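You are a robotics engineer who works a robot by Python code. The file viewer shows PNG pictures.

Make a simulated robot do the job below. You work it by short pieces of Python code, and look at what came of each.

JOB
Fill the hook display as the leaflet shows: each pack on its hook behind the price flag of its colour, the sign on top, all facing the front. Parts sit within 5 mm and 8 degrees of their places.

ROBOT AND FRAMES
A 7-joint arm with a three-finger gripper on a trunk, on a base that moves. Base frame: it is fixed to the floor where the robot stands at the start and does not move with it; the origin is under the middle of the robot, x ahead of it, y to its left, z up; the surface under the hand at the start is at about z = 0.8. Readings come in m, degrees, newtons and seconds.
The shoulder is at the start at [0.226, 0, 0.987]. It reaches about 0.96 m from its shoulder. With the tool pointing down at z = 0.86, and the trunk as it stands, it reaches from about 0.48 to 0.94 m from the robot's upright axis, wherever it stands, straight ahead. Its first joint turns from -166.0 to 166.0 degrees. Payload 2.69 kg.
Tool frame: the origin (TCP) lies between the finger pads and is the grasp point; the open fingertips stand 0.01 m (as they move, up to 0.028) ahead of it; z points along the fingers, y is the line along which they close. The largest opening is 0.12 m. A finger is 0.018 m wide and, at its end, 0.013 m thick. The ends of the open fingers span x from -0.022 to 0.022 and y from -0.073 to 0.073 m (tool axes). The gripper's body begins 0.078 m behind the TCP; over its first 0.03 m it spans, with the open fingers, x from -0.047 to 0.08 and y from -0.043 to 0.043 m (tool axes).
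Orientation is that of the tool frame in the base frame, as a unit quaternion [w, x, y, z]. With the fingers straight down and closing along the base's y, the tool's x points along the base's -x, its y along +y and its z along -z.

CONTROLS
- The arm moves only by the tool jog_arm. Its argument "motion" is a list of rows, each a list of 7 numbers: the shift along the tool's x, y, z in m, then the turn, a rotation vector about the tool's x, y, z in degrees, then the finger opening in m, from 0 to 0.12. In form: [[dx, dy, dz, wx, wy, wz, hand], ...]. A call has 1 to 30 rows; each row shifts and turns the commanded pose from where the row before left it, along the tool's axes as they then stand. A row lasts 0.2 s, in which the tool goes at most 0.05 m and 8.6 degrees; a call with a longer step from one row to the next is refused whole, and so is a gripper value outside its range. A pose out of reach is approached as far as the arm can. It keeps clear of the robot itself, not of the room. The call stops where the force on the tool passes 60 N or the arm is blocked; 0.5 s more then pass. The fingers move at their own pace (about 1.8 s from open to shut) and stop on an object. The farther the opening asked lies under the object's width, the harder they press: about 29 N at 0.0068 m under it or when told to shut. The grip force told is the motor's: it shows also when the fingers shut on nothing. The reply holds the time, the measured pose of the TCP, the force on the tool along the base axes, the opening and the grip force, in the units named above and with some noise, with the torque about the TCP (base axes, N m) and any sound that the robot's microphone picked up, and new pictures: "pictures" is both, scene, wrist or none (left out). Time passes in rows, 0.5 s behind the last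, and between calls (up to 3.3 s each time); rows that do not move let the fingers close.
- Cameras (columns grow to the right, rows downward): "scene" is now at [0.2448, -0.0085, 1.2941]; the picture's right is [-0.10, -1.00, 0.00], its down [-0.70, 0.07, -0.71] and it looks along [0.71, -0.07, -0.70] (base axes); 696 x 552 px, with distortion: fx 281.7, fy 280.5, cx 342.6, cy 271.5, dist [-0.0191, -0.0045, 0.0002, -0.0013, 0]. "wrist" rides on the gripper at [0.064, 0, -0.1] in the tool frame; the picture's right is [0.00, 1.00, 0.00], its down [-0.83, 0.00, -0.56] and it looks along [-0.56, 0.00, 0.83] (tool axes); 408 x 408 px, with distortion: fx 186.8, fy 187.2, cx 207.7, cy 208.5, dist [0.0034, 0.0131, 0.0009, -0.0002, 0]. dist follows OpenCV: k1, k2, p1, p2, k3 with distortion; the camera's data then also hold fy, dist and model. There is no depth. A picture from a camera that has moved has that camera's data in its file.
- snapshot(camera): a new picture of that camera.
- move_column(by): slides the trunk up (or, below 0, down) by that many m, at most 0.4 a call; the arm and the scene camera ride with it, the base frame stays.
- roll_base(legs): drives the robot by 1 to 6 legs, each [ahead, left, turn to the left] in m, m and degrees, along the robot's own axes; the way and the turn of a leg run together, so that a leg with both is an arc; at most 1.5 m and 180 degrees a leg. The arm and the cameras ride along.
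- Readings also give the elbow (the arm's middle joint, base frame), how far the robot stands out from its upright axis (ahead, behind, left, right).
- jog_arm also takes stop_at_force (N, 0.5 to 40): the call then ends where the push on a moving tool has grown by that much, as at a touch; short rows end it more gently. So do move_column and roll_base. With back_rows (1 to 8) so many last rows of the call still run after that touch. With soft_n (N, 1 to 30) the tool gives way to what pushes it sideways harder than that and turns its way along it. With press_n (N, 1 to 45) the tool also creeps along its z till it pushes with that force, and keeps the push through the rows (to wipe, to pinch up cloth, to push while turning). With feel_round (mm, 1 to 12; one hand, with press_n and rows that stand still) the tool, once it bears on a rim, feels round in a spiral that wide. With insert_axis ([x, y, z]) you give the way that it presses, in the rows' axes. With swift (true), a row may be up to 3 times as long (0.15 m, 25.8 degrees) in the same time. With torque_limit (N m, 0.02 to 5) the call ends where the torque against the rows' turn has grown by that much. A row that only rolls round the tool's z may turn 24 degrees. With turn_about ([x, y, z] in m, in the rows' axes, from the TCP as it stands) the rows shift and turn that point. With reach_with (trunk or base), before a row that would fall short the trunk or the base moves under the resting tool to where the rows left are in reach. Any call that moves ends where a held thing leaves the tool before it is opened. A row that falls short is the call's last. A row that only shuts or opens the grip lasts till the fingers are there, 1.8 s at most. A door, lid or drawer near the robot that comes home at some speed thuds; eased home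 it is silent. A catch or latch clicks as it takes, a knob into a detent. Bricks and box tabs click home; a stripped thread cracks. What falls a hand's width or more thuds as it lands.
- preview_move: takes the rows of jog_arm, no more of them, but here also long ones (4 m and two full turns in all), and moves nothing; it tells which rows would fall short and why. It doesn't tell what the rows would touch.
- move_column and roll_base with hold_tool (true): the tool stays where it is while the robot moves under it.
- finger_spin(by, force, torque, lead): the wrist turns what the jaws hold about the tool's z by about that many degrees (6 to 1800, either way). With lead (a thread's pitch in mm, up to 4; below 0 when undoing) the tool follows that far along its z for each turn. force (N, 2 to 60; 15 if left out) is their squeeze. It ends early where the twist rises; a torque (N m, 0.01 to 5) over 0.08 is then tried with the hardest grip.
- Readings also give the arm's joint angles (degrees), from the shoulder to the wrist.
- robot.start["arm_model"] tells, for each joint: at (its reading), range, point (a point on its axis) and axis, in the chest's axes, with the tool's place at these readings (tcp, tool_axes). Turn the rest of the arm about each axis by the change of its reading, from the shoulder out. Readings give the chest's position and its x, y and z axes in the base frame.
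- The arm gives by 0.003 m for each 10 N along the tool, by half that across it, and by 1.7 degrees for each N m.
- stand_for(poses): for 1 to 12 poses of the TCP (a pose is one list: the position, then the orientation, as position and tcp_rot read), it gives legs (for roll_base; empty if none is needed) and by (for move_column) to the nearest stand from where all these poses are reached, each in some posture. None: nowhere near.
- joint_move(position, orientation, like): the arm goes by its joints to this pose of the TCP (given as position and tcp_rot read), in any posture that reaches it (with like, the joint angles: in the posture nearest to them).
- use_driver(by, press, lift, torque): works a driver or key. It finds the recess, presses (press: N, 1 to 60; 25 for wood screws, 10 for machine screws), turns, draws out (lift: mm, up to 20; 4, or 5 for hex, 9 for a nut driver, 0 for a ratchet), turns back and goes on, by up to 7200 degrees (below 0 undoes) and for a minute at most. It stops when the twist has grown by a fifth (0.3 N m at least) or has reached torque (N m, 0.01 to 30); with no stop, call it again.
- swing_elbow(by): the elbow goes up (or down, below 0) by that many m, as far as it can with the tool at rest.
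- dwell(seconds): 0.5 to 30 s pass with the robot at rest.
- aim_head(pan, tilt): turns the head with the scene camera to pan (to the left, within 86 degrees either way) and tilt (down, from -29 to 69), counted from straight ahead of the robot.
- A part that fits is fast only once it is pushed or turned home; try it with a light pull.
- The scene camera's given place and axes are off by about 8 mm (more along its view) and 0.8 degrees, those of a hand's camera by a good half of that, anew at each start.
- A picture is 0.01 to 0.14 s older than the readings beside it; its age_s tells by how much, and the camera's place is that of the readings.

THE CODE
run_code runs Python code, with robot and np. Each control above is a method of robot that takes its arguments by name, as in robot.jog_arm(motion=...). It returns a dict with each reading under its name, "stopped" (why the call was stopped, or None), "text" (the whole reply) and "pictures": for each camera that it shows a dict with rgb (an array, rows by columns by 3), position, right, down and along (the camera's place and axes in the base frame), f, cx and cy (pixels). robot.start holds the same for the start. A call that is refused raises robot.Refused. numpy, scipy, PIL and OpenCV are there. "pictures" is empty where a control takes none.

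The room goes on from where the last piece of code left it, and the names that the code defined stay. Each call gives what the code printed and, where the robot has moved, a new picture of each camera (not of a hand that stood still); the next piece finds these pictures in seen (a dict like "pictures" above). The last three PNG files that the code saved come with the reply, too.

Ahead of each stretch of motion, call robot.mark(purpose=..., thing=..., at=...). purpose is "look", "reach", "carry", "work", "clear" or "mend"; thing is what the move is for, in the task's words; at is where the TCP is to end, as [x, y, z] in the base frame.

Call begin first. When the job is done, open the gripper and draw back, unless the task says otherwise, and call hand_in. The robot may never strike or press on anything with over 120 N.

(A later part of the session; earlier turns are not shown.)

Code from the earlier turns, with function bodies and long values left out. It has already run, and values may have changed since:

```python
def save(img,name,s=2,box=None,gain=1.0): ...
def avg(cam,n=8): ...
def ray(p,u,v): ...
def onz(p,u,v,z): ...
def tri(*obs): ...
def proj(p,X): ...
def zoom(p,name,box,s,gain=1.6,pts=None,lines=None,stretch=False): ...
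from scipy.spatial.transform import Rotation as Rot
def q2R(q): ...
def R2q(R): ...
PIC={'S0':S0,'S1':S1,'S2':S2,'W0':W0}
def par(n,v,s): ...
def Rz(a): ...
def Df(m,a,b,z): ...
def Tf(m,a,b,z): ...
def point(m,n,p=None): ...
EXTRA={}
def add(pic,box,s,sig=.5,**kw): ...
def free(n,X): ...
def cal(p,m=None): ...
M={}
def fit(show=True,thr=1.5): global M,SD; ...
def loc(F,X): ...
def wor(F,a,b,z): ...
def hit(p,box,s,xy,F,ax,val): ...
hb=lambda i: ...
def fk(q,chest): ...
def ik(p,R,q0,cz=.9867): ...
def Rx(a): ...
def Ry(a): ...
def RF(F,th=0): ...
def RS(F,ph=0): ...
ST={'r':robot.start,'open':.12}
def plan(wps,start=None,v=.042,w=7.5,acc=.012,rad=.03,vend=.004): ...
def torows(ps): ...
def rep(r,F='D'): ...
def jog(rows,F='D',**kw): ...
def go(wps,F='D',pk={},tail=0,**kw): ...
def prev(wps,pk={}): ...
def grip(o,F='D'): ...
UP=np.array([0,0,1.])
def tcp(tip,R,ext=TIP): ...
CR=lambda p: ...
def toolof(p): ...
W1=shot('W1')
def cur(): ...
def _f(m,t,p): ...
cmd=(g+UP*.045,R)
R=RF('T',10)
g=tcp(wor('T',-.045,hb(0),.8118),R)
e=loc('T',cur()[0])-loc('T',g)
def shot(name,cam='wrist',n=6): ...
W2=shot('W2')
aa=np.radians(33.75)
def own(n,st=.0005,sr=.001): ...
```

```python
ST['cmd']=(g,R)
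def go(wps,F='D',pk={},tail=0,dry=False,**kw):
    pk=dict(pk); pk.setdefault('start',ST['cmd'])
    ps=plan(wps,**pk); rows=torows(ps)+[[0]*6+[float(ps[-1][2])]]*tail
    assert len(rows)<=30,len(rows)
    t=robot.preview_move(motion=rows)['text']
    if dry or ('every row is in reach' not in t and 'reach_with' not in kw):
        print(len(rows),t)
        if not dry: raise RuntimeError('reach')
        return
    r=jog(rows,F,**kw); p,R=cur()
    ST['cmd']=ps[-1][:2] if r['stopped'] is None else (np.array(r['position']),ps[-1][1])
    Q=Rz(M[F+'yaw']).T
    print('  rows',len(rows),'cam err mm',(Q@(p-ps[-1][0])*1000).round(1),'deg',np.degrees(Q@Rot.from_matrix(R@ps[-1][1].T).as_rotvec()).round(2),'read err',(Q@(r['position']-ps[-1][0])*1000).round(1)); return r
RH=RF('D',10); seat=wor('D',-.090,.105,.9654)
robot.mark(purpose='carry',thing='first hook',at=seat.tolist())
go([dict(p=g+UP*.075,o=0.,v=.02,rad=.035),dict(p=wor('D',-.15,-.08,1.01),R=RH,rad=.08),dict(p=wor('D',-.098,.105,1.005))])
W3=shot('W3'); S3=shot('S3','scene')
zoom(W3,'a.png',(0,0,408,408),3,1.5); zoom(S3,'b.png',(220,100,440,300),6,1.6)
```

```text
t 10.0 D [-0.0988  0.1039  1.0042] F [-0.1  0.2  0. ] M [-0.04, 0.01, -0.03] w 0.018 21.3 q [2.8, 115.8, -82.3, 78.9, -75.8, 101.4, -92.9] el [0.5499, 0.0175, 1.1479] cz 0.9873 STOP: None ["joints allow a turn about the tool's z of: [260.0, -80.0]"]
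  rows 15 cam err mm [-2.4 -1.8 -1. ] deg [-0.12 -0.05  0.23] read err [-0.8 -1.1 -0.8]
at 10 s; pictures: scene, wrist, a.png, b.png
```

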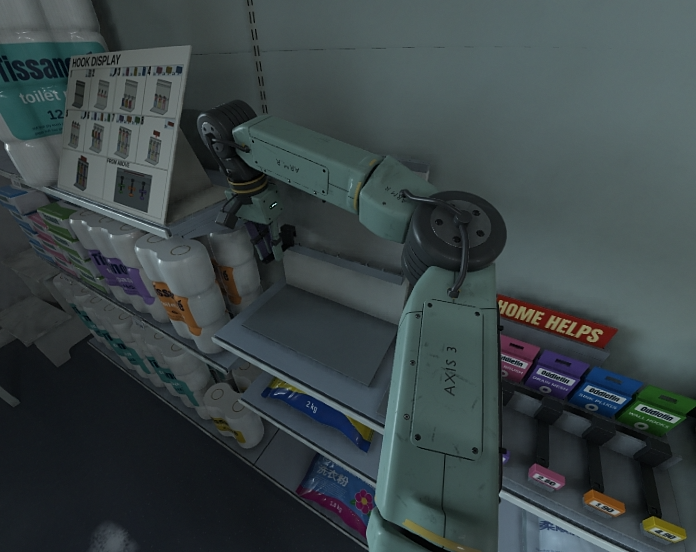

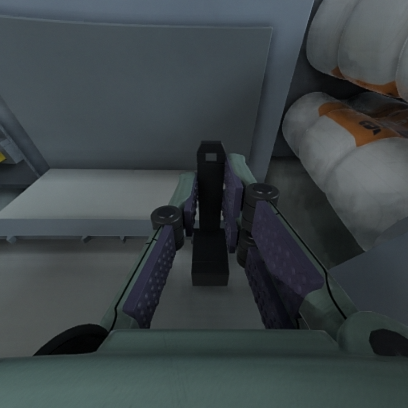

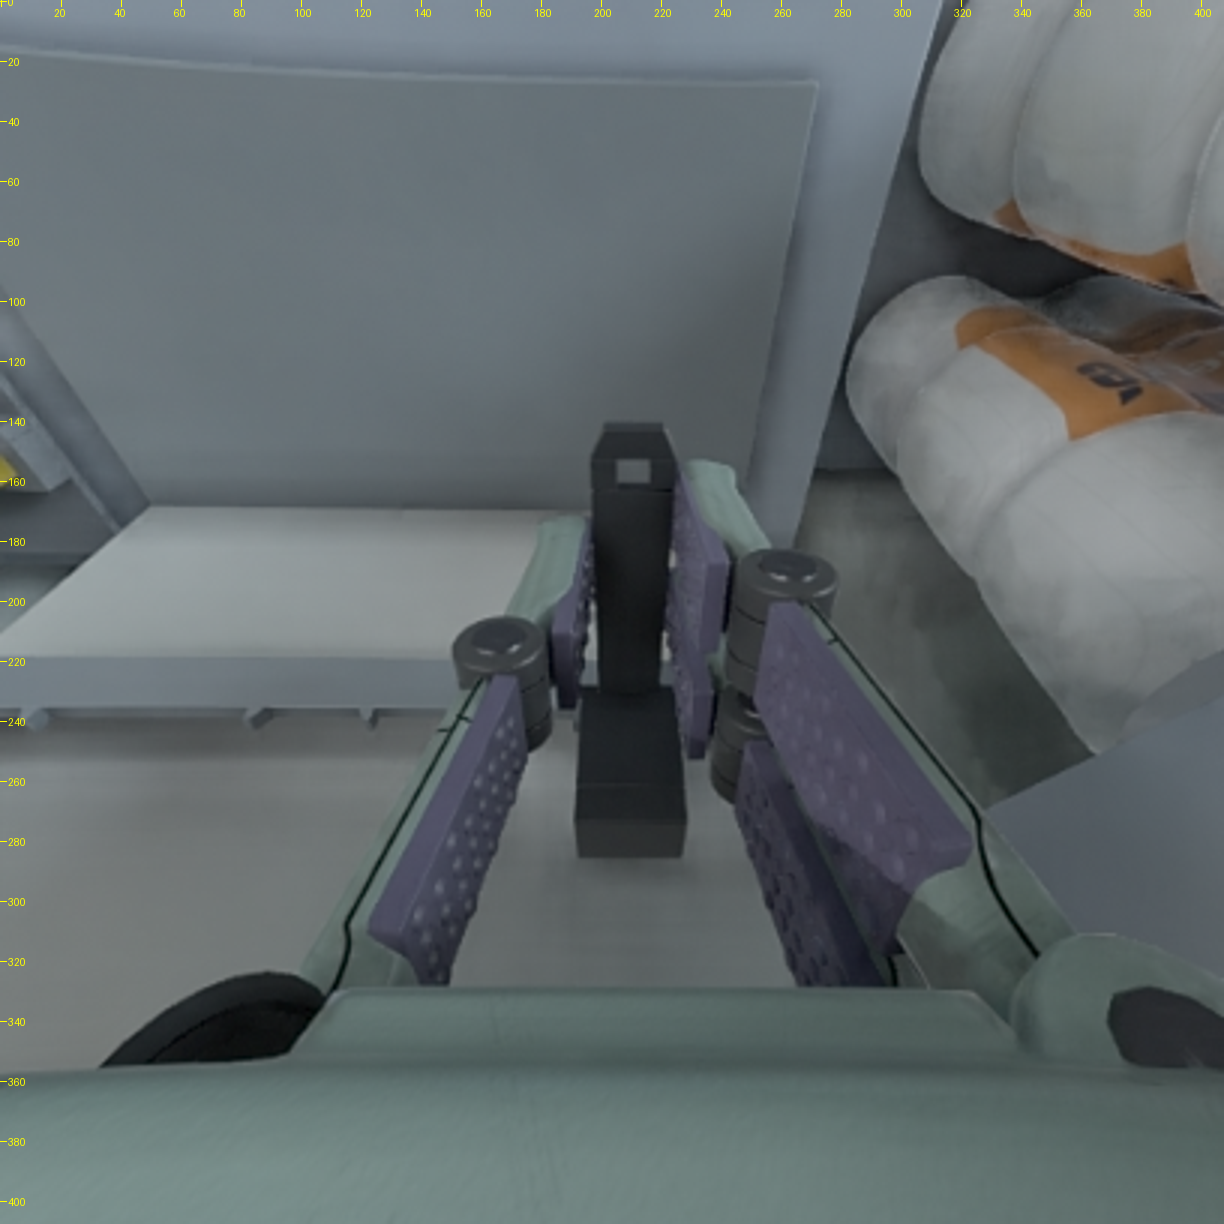

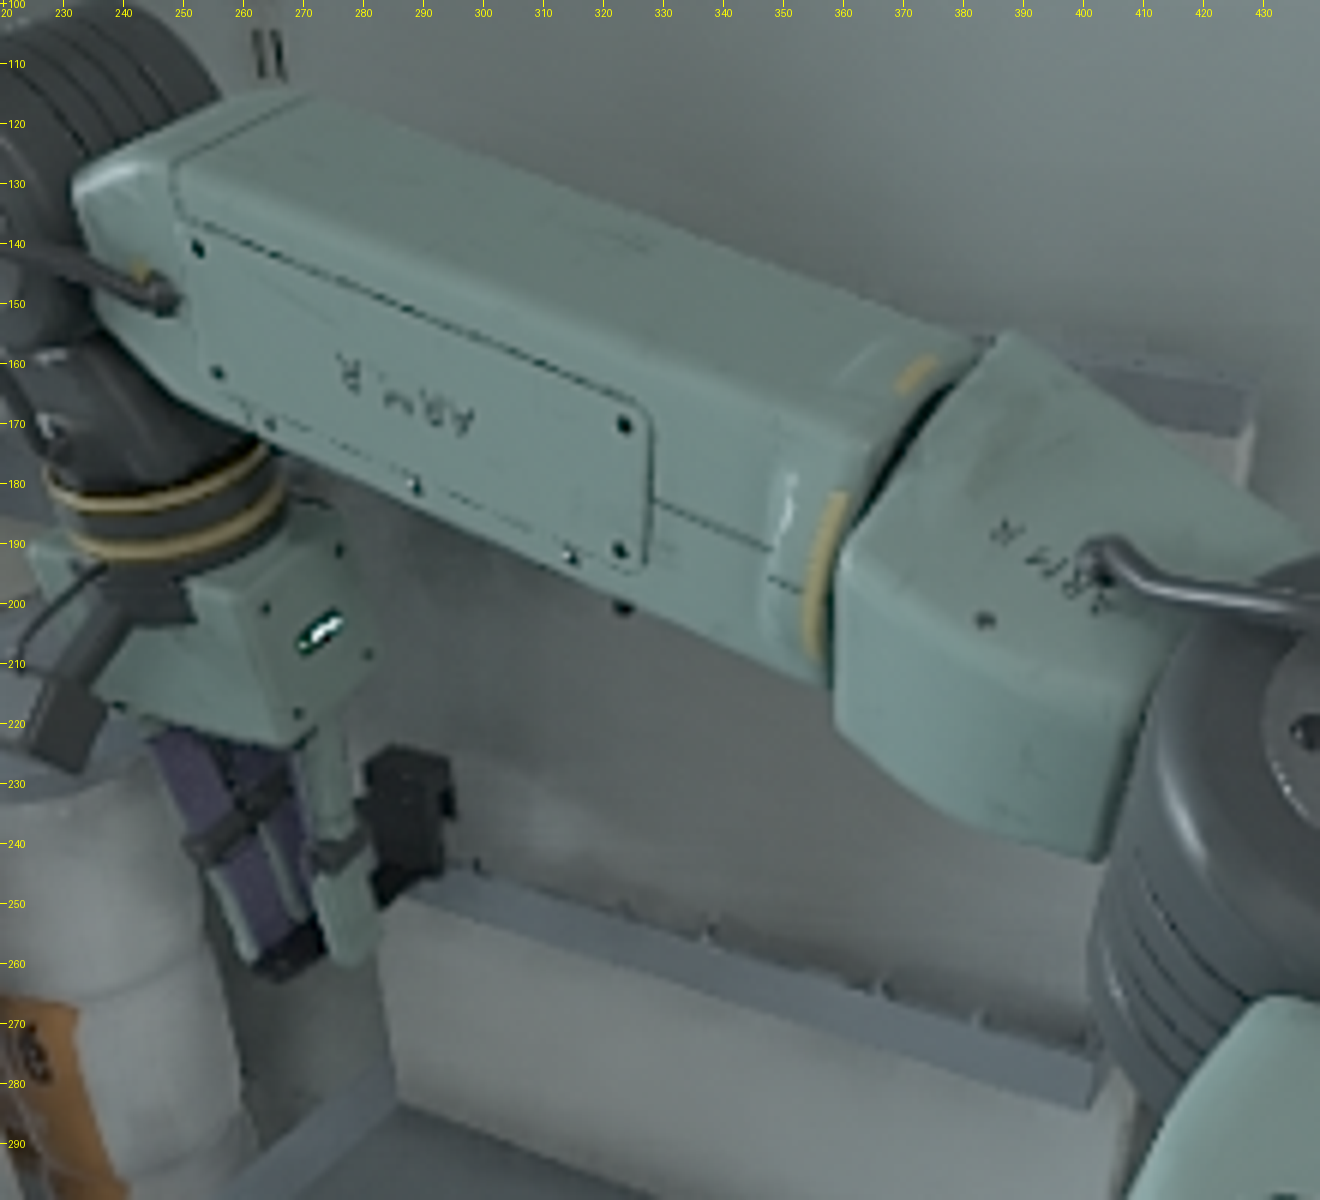

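```python
def Dlines():
    L=[]
    for k in '01':
        z=M['Rz'+k]
        for a,dz in((M['Ra'],0),(M['Ra'],-M['Rh']),(M['Ra']+.005,0)):
            L.append([wor('D',a,b,z+dz) for b in np.linspace(-M['Rw'],M['Rw'],15)])
        for s in(-.105,0,.105):
            for e in(-.0175,.0175): L.append([wor('D',M['Ra'],s+e,z),wor('D',M['Ra'],s+e*1.15,z+.006)])
    return L
zoom(W3,'a.png',(0,150,160,260),8,1.0,stretch=True)
zoom(cal(W3),'b.png',(0,150,260,300),5,1.3,lines=Dlines()[:9],pts=[point(M,'board_r')],stretch=True)
zoom(W3,'c.png',(150,10,300,260),5,1.3,stretch=True)
print(proj(cal(W3),[point(M,'board_r'),point(M,'base_l')])*3+1.5)
print('lip',hit(S3,(220,100),6,(455,815),'D',1,.104-.014),hit(S3,(220,100),6,(448,757),'D',1,.104-.014),hit(S3,(220,100),6,(443,874),'D',1,.104-.014))
```

```text
[[150.8745 507.3161]
 [816.2724  78.9206]]
lip [-0.0317  0.09    0.9982] [-0.0318  0.09    1.0227] [-0.0427  0.09    0.9781]
at 10 s; pictures: a.png, b.png, c.png
```

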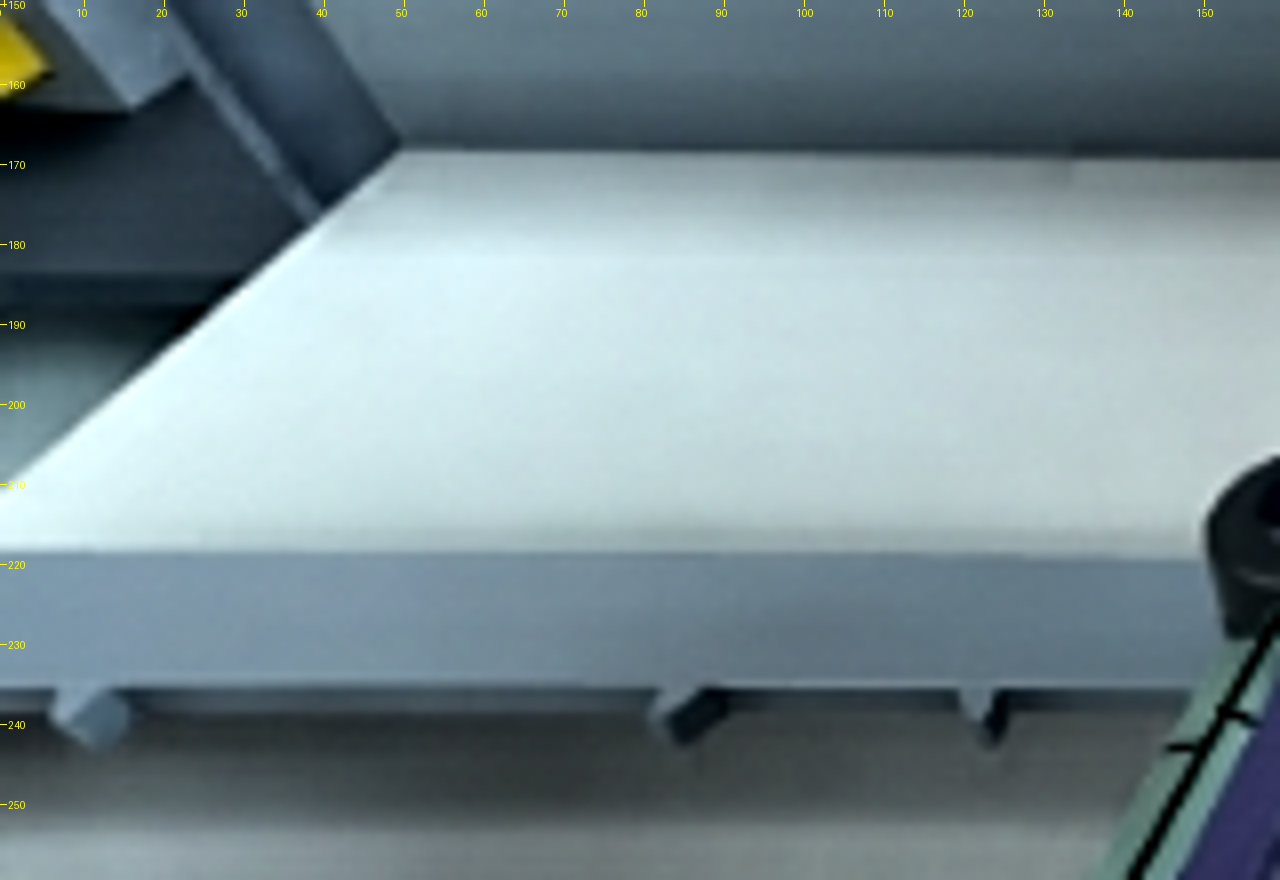

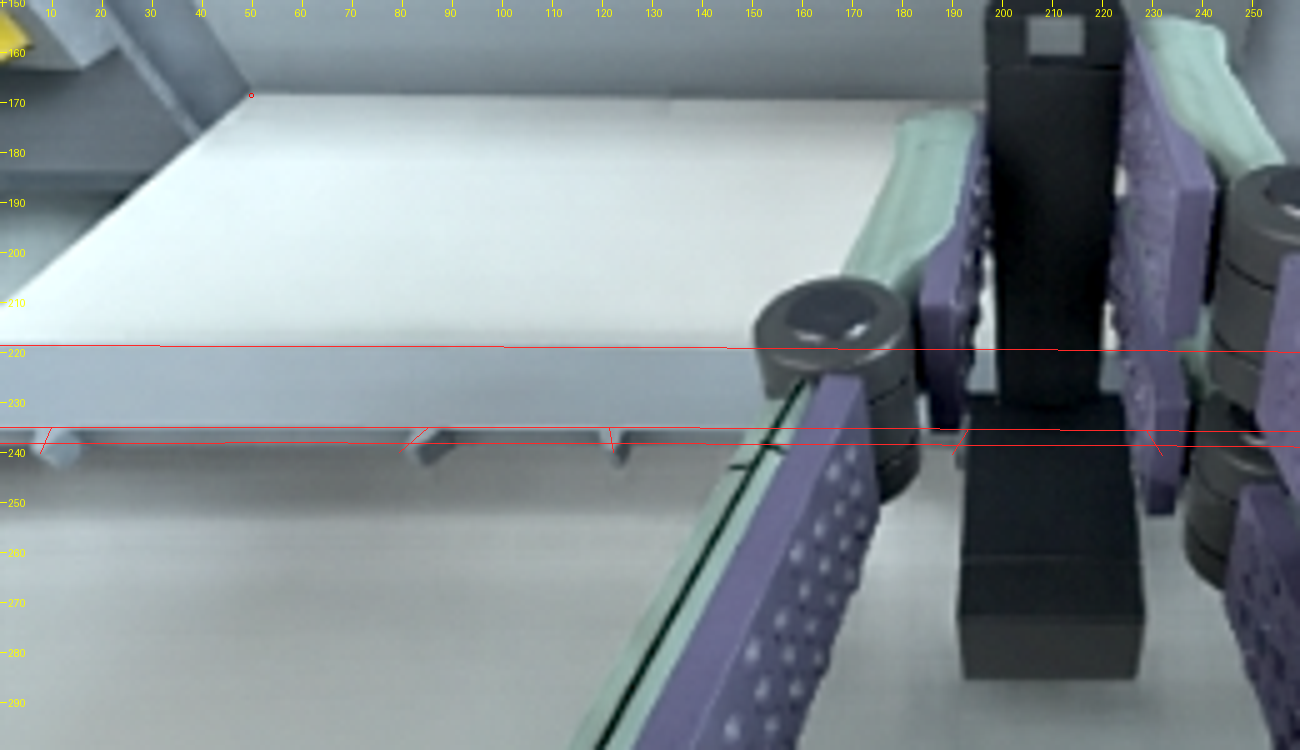

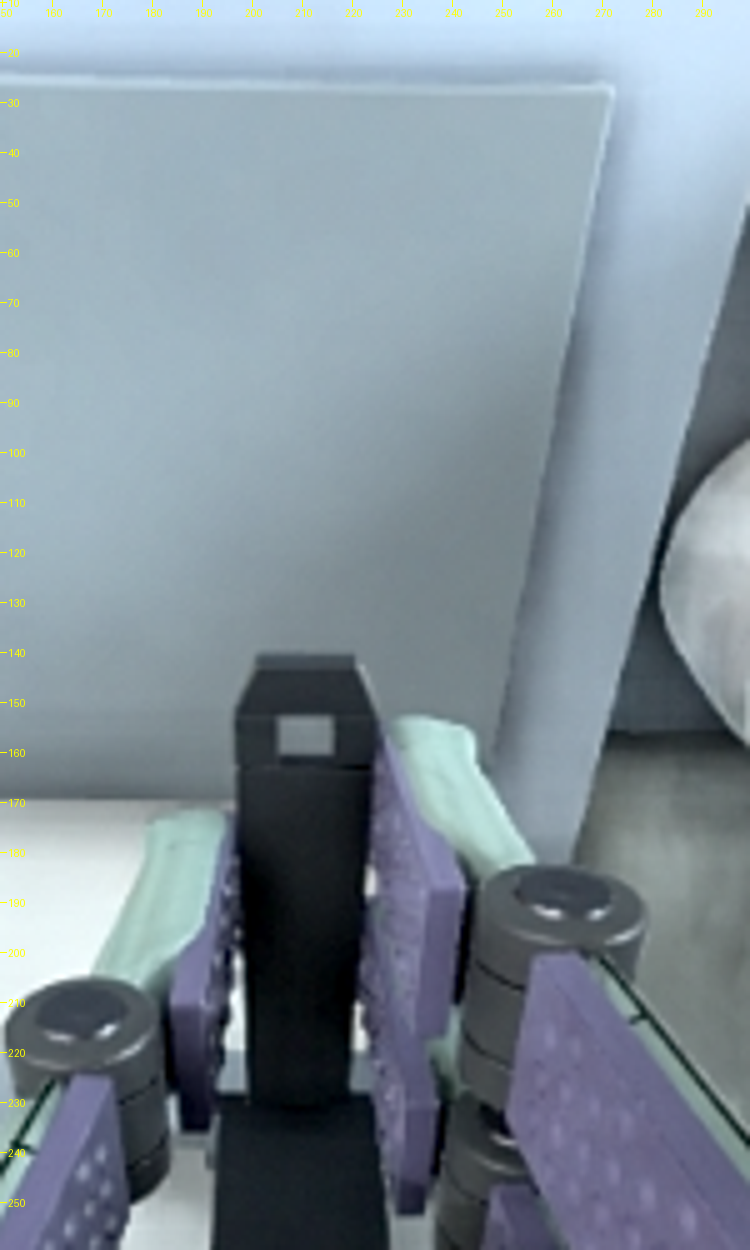

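```python
par('Sp',.105,.002); par('Rr',.0175,.001); par('Rt',.005,.001)
def _ln(m,t,p):
    b=m['Wl'+t[3]]; z=m['Rz'+t[1]]
    return {'t':Df(m,m['Ra'],b,z),'b':Df(m,m['Ra'],b,z-m['Rh']),'k':Df(m,m['Ra']+m['Rt'],b,z),'j':Df(m,0,b,m['Dz0']),'f':Df(m,m['Dfront'],b,m['Dz0'])}[t[2]]
EXTRA['ln']=_ln
EXTRA['rib']=lambda m,t,p:Df(m,m['Ra'],(1-int(t[2]))*m['Sp']+(1 if t[3]=='l' else -1)*m['Rr'],m['Rz'+t[1]])
NL=[0]
def addln(pic,box,s,row,kind,xys,sig=.5):
    for xy in xys:
        NL[0]+=1
        z={'t':M[f'Rz{row}'],'k':M[f'Rz{row}'],'b':M[f'Rz{row}']-M['Rh']}.get(kind,M['Dz0'])
        X=hit(PIC[pic],box,s,xy,'D',0,M['Ra']) if kind in 'tb' else hit(PIC[pic],box,s,xy,'D',2,z)
        par(f'Wl{NL[0]}',X[1],.05); add(pic,box,s,sig,**{f'ln_{row}_{kind}_{NL[0]}':xy})
own('W3',.001,.001)
add('W3',(0,150),8,board_r=(402,149),rib_0_2_l=(84,686),rib_0_1_r=(684,687),rib_0_1_l=(974,688))
add('W3',(150,10),5,base_l=(613,90))
addln('W3',(0,150),8,0,'b',[(100,551),(1150,557)]); addln('W3',(0,150),8,0,'k',[(300,713),(1100,712)]); addln('W3',(0,150),8,0,'j',[(1250,158)])
fit(False,2.2)
def show(*ns): print({n:round(float(M[n]),4) for n in ns})
DN=['Dx','Dy','Dyaw','Ra','Rt','Rz0','Rz1','Sp','Rr','Tx','Ty','Tyaw','Hz','Bz','Pa','Pz','Psz','Fz','ft40','wt0','wt1','wt2']
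show(*DN)
def inhand(pic,X):  # point of the held part in the calibrated camera's axes
    c=cal(PIC[pic]); return CR(c).T@(X-c['position'])
def held(pic,h,F='D'):
    c=cal(PIC[pic]); return loc(F,c['position']+CR(c)@h)
hk=inhand('W2',wor('T',.0115,.185,M['Hz']-.009))
x=held('W3',hk); tgt=np.array([M['Ra']+M['Rt']/2,M['Sp'],M['Rz0']]); print(x,tgt,tgt-x+loc('D',W3['tp']))
```

```text
rms 0.4796384464098461
   W0 fin_S_bm [1.2 2.1]
{'Dx': 0.762, 'Dy': 0.2356, 'Dyaw': -0.1524, 'Ra': -0.0305, 'Rt': 0.0051, 'Rz0': 0.9728, 'Rz1': 1.1426, 'Sp': 0.1046, 'Rr': 0.0175, 'Tx': 0.5948, 'Ty': -0.1735, 'Tyaw': -0.1531, 'Hz': 0.856, 'Bz': 0.8158, 'Pa': 0.0687, 'Pz': 0.9154, 'Psz': 0.9, 'Fz': 0.8387, 'ft40': 0.0285, 'wt0': -0.0026, 'wt1': 0.0002, 'wt2': 0.006}
[-0.0377  0.1029  1.0121] [-0.0279  0.1046  0.9728] [-0.0908  0.1047  0.9647]
at 10 s; pictures: none, as the robot has not moved
```

```python
RH=RF('D',10); sl_=np.array([-.0908,.1047,.9647])
go([dict(p=wor('D',*(sl_+[.0012,.0008,.027])),R=RH,rad=.004),dict(p=wor('D',*(sl_+[.0012,.0008,.020])))],pk=dict(v=.008))
W4=shot('W4'); print(held('W4',hk),tgt)
zoom(cal(W4),'b.png',(100,170,330,320),6,1.3,lines=Dlines()[:9],stretch=True)
S4=shot('S4','scene'); zoom(S4,'a.png',(250,210,330,280),12,1.8,stretch=True)
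```

```text
t 10.9 D [-0.0898  0.1043  0.9845] F [-0.7 -0.4 -0.4] M [0.01, 0.02, -0.02] w 0.018 21.5 q [3.2, 114.3, -83.4, 79.4, -77.1, 99.8, -93.3] el [0.5561, 0.0174, 1.1389] cz 0.9873 STOP: None ["joints allow a turn about the tool's z of: [260.0, -80.0]"]
  rows 3 cam err mm [-0.8 -1.2  0.3] deg [ 0.08 -0.09  0.26] read err [-0.2 -1.2 -0.2]
[-0.0275  0.104   0.9931] [-0.0279  0.1046  0.9728]
at 11 s; pictures: scene, wrist, b.png, a.png
```

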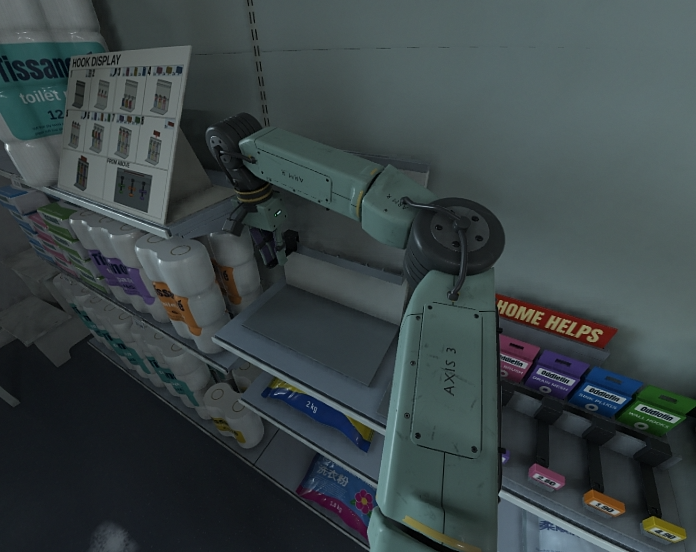

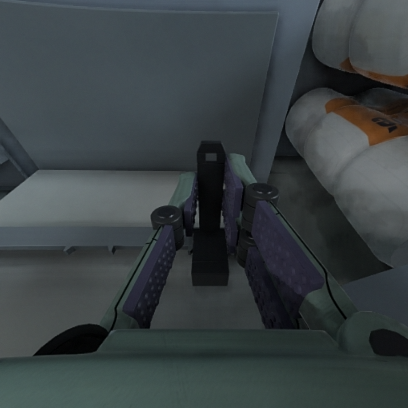

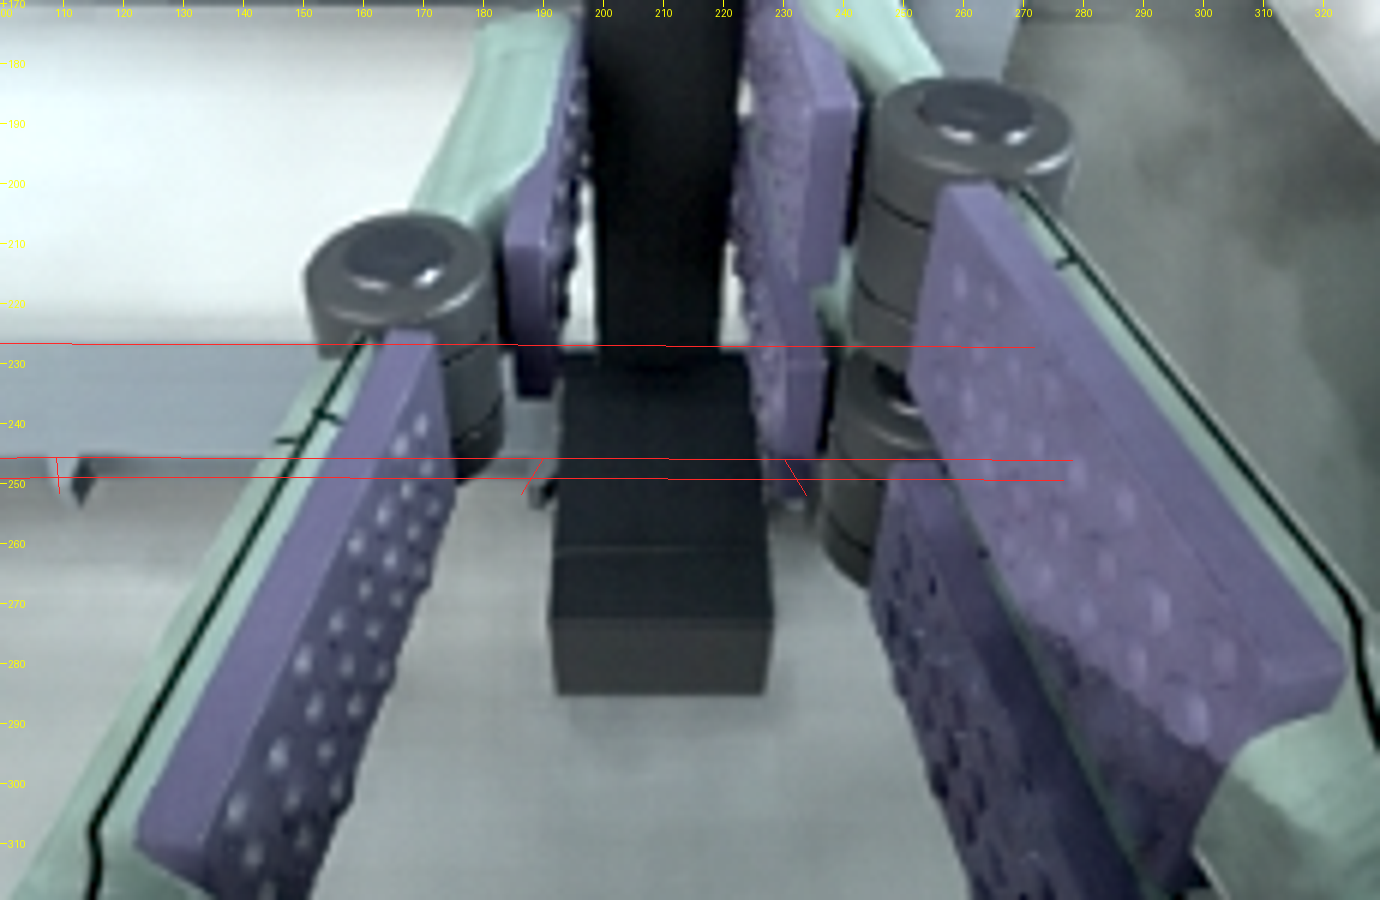

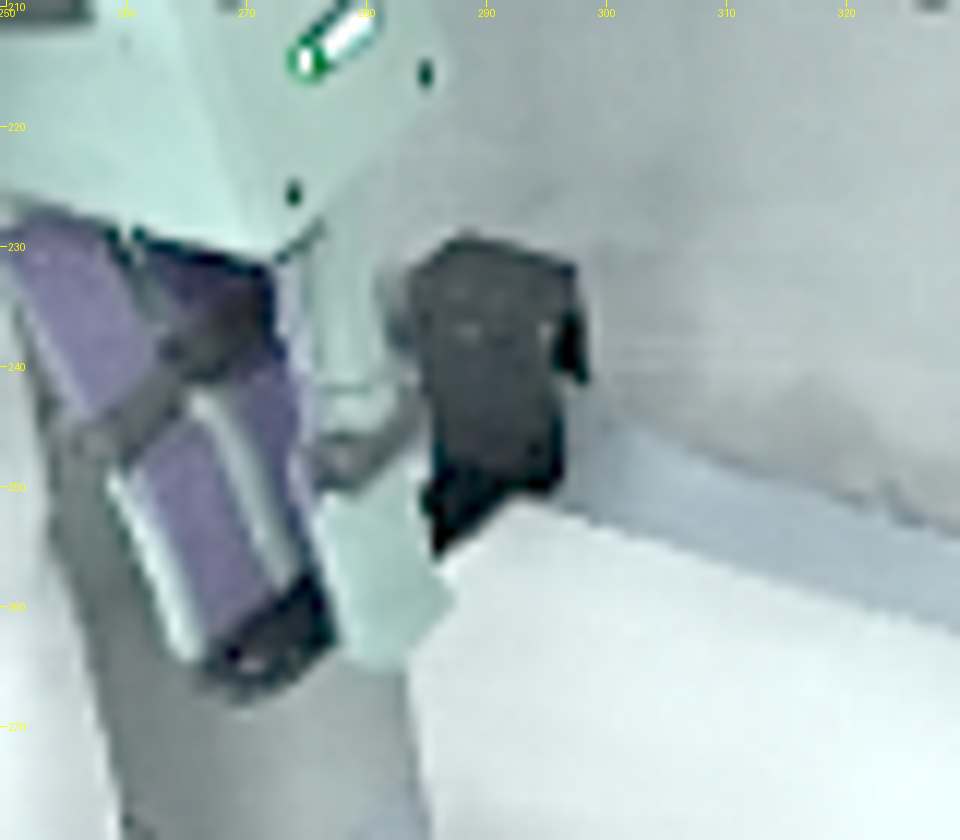

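```python
go([dict(p=wor('D',*(sl_+[.0010,.0012,-.0005])))],pk=dict(v=.003,vend=.002),stop_at_force=3,tail=3)
W5=shot('W5'); print(held('W5',hk),tgt)
zoom(cal(W5),'b.png',(100,130,330,320),6,1.3,lines=Dlines()[:9],stretch=True)
S4=shot('S4','scene'); zoom(S4,'a.png',(250,210,330,280),12,1.8,stretch=True)
```

```text
t 13.1 D [-0.0903  0.1047  0.9644] F [1.2 0.6 0.2] M [-0.01, 0.0, 0.0] w 0.018 21.5 q [3.5, 112.9, -84.4, 81.3, -78.1, 98.1, -92.2] el [0.5559, 0.0147, 1.131] cz 0.9873 STOP: None ['mean force: [-0.09, -0.15, -0.21]', "joints allow a turn about the tool's z of: [260.0, -80.0]"]
  rows 10 cam err mm [-1.2 -0.5  1.3] deg [ 0.06 -0.09  0.33] read err [-0.5 -1.2  0.2]
[-0.028   0.1052  0.9736] [-0.0279  0.1046  0.9728]
at 13 s; pictures: scene, wrist, b.png, a.png
```

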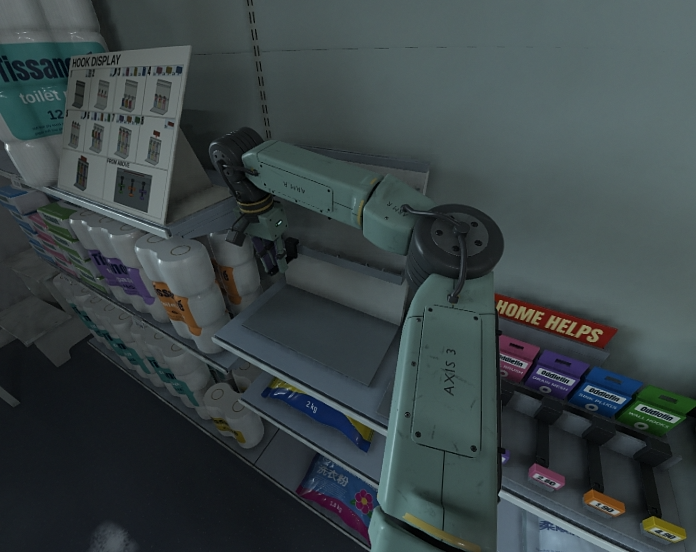

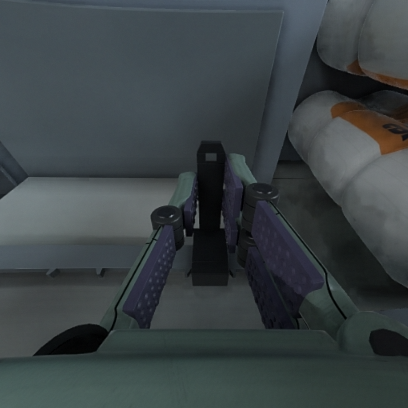

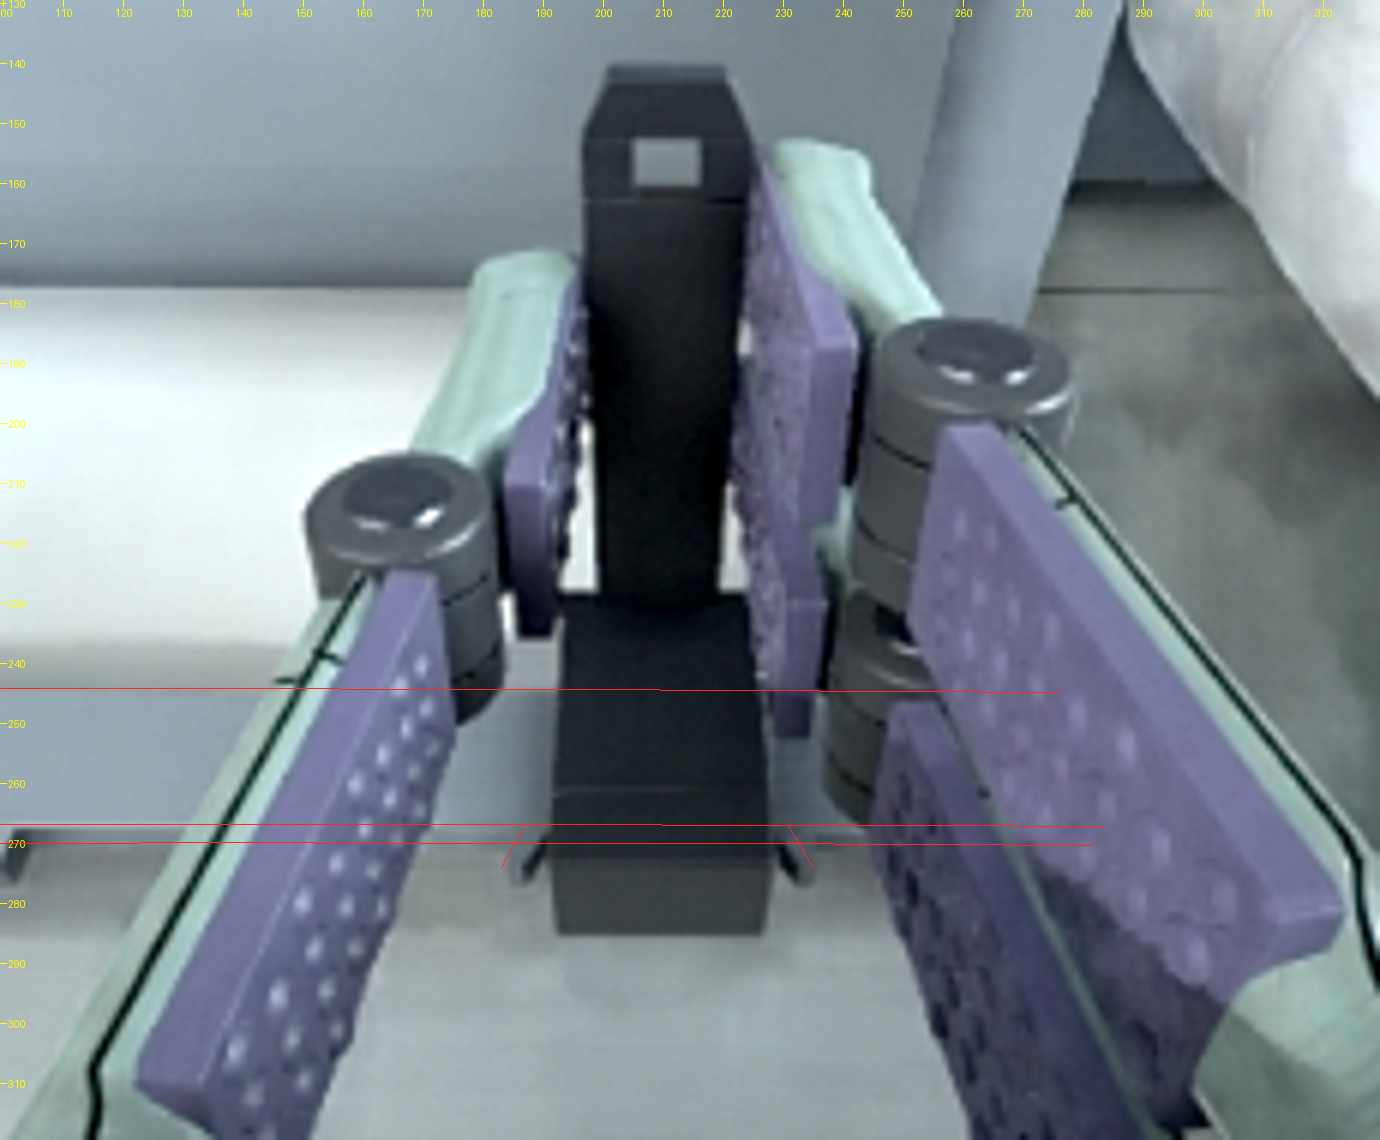

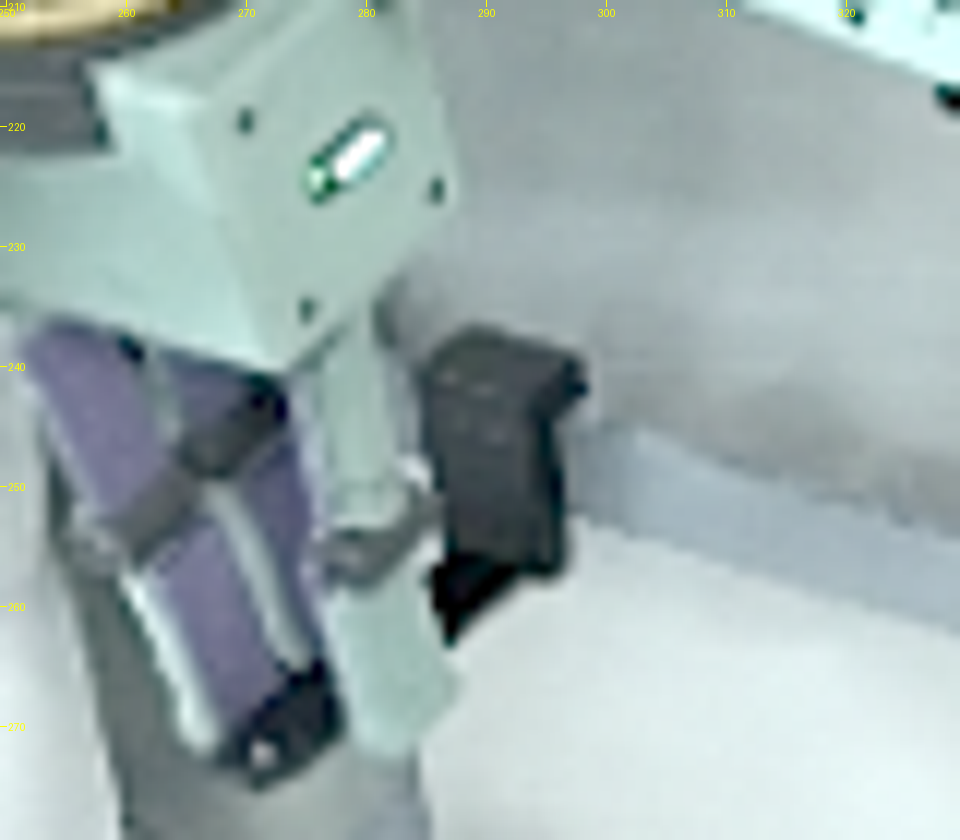

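```python
robot.mark(purpose='clear',thing='first hook',at=wor('D',-.11,.105,.995).tolist())
grip(.036)
W6=shot('W6'); zoom(cal(W6),'a.png',(130,130,290,300),6,1.3,stretch=True)
def hookgrasp(i,th=10):
    R=RF('T',th); return tcp(wor('T',-.0455,hb(i),.8110),R,.0285),R
g,R=hookgrasp(1); print(loc('T',g))
robot.mark(purpose='reach',thing='second hook',at=g.tolist())
go([dict(p=wor('D',-.105,.105,1.0),v=.02,rad=.015),dict(p=wor('D',-.15,-.10,.985),rad=.08),dict(p=g+UP*.07,R=R,rad=.04),dict(p=g,v=.02)],'T')
W7=shot('W7'); zoom(cal(W7),'b.png',(130,100,290,300),6,1.5,stretch=True,pts=[point(M,n) for n in('hole_1','head_1_fl','head_1_fr','flag_1_fl','flag_1_fr')])
```

```text
t 13.9 D [-0.0904  0.1047  0.9644] F [ 0.8 -0.4  0.2] M [-0.01, -0.02, 0.01] w 0.0367 0.0 q [3.5, 112.8, -84.4, 81.3, -78.1, 98.1, -92.2] el [0.5559, 0.0147, 1.131] cz 0.9873 STOP: None ['mean force: [-0.09, -0.01, 0.08]', "joints allow a turn about the tool's z of: [260.0, -80.0]"]
[-0.0504  0.1112  0.8391]
t 18.0 T [-0.0518  0.1101  0.8393] F [0.4 0.3 0.2] M [0.0, 0.02, -0.01] w 0.0367 0.1 q [80.7, 95.1, -75.1, 140.4, -84.6, 91.9, -110.8] el [0.3178, -0.3496, 1.0279] cz 0.9864 STOP: None ["joints allow a turn about the tool's z of: [280.0, -60.0]"]
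  rows 18 cam err mm [-1.9 -1.3 -1. ] deg [ 0.13 -0.08  0.36] read err [-1.4 -1.1  0.2]
at 18 s; pictures: scene, wrist, a.png, b.png
```

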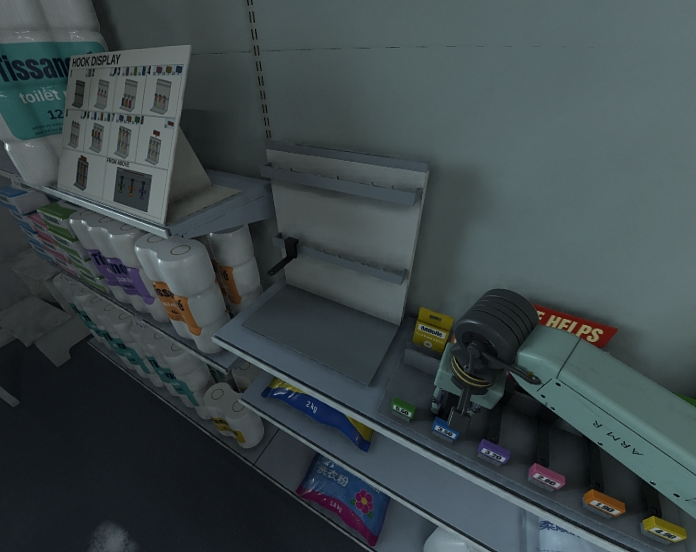

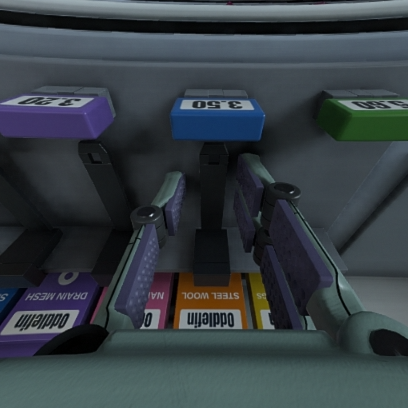

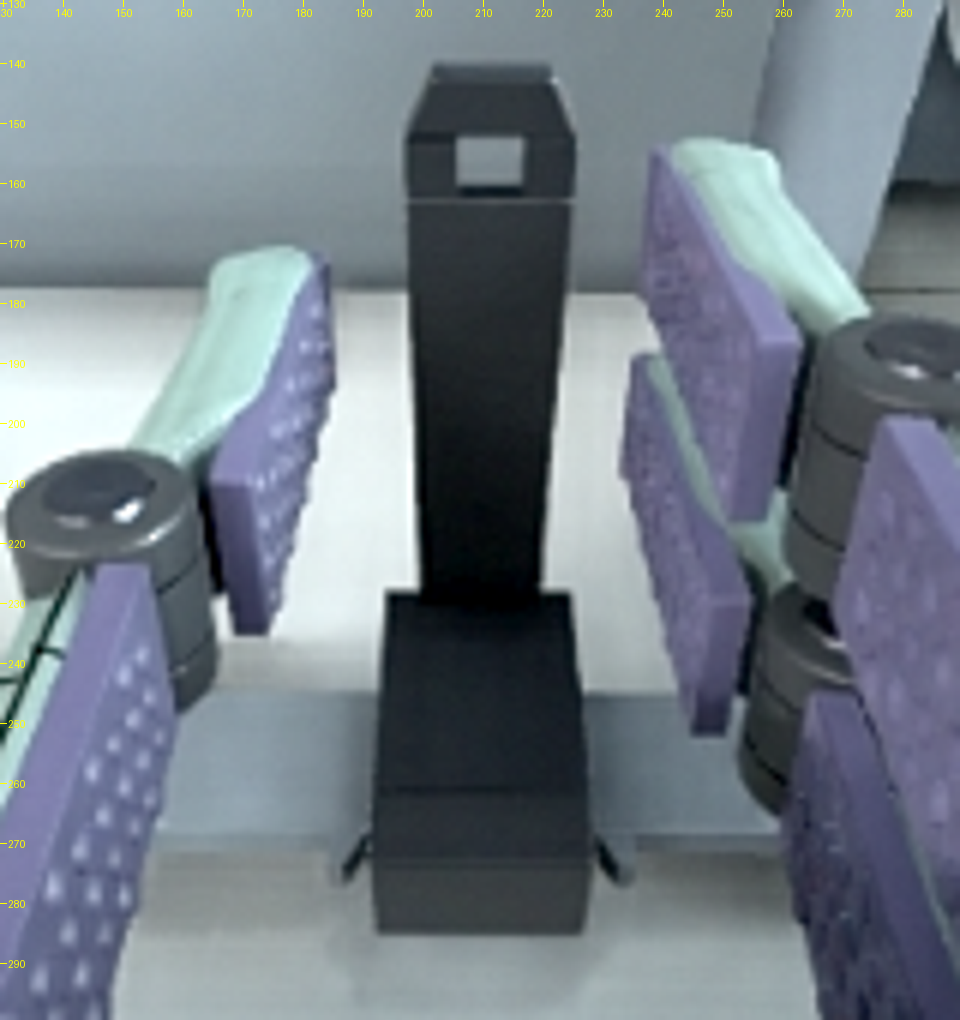

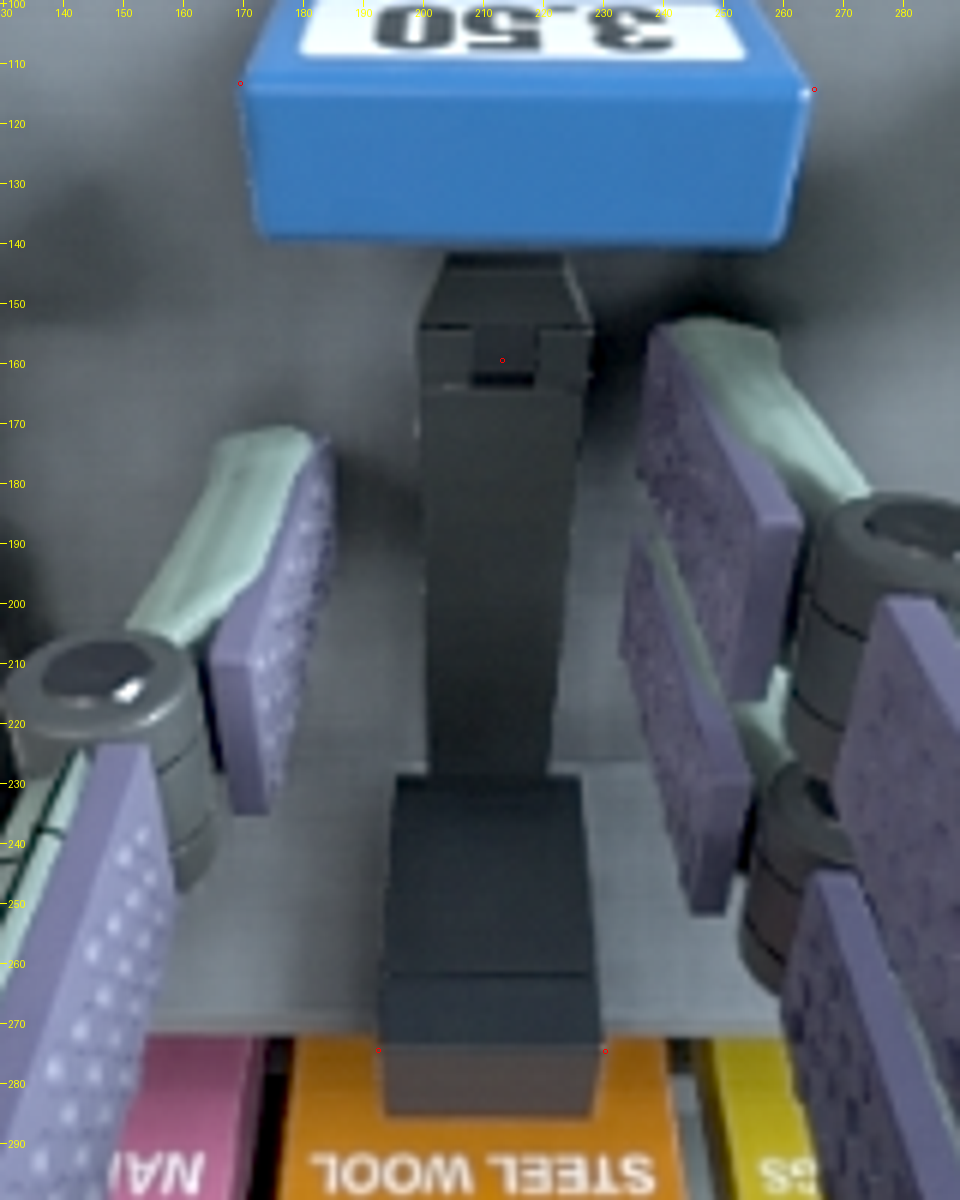

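```python
grip(.008,'T'); W8=shot('W8')
sl_=np.array([-.0915,0,.9647])
robot.mark(purpose='carry',thing='second hook',at=wor('D',*sl_).tolist())
go([dict(p=g+UP*.075,v=.02,rad=.035),dict(p=wor('D',-.14,-.14,1.0),R=RH,rad=.08),dict(p=wor('D',*(sl_+[-.015,0,.038])),rad=.012),dict(p=wor('D',*(sl_+[.001,.0008,.029])),v=.01,rad=.005),dict(p=wor('D',*(sl_+[.001,.0008,.021])),v=.006)])
W9=shot('W9'); print(held('W9',hk))
zoom(cal(W9),'b.png',(60,130,360,320),5,1.3,lines=Dlines()[:9],stretch=True)
```

```text
t 18.9 T [-0.0517  0.1102  0.8391] F [-0.9  0.6  0.7] M [-0.02, 0.0, 0.02] w 0.0181 24.9 q [80.7, 95.1, -75.1, 140.4, -84.6, 91.9, -110.8] el [0.3178, -0.3496, 1.0279] cz 0.9864 STOP: None ['mean force: [0.15, 0.08, -0.19]', "joints allow a turn about the tool's z of: [280.0, -60.0]"]
t 22.6 D [-0.0895  0.0012  0.985 ] F [-1.5  0.2  0.9] M [0.02, 0.01, -0.02] w 0.0181 24.3 q [21.2, 114.3, -76.4, 96.2, -74.2, 99.3, -92.8] el [0.5413, -0.0837, 1.1405] cz 0.9856 STOP: None ["joints allow a turn about the tool's z of: [260.0, -80.0]"]
  rows 17 cam err mm [-0.7  0.5 -0.2] deg [-0.06 -0.05  0.23] read err [ 1.   0.4 -0.7]
[-0.0282  0.001   0.9937]
at 23 s; pictures: scene, wrist, b.png
```

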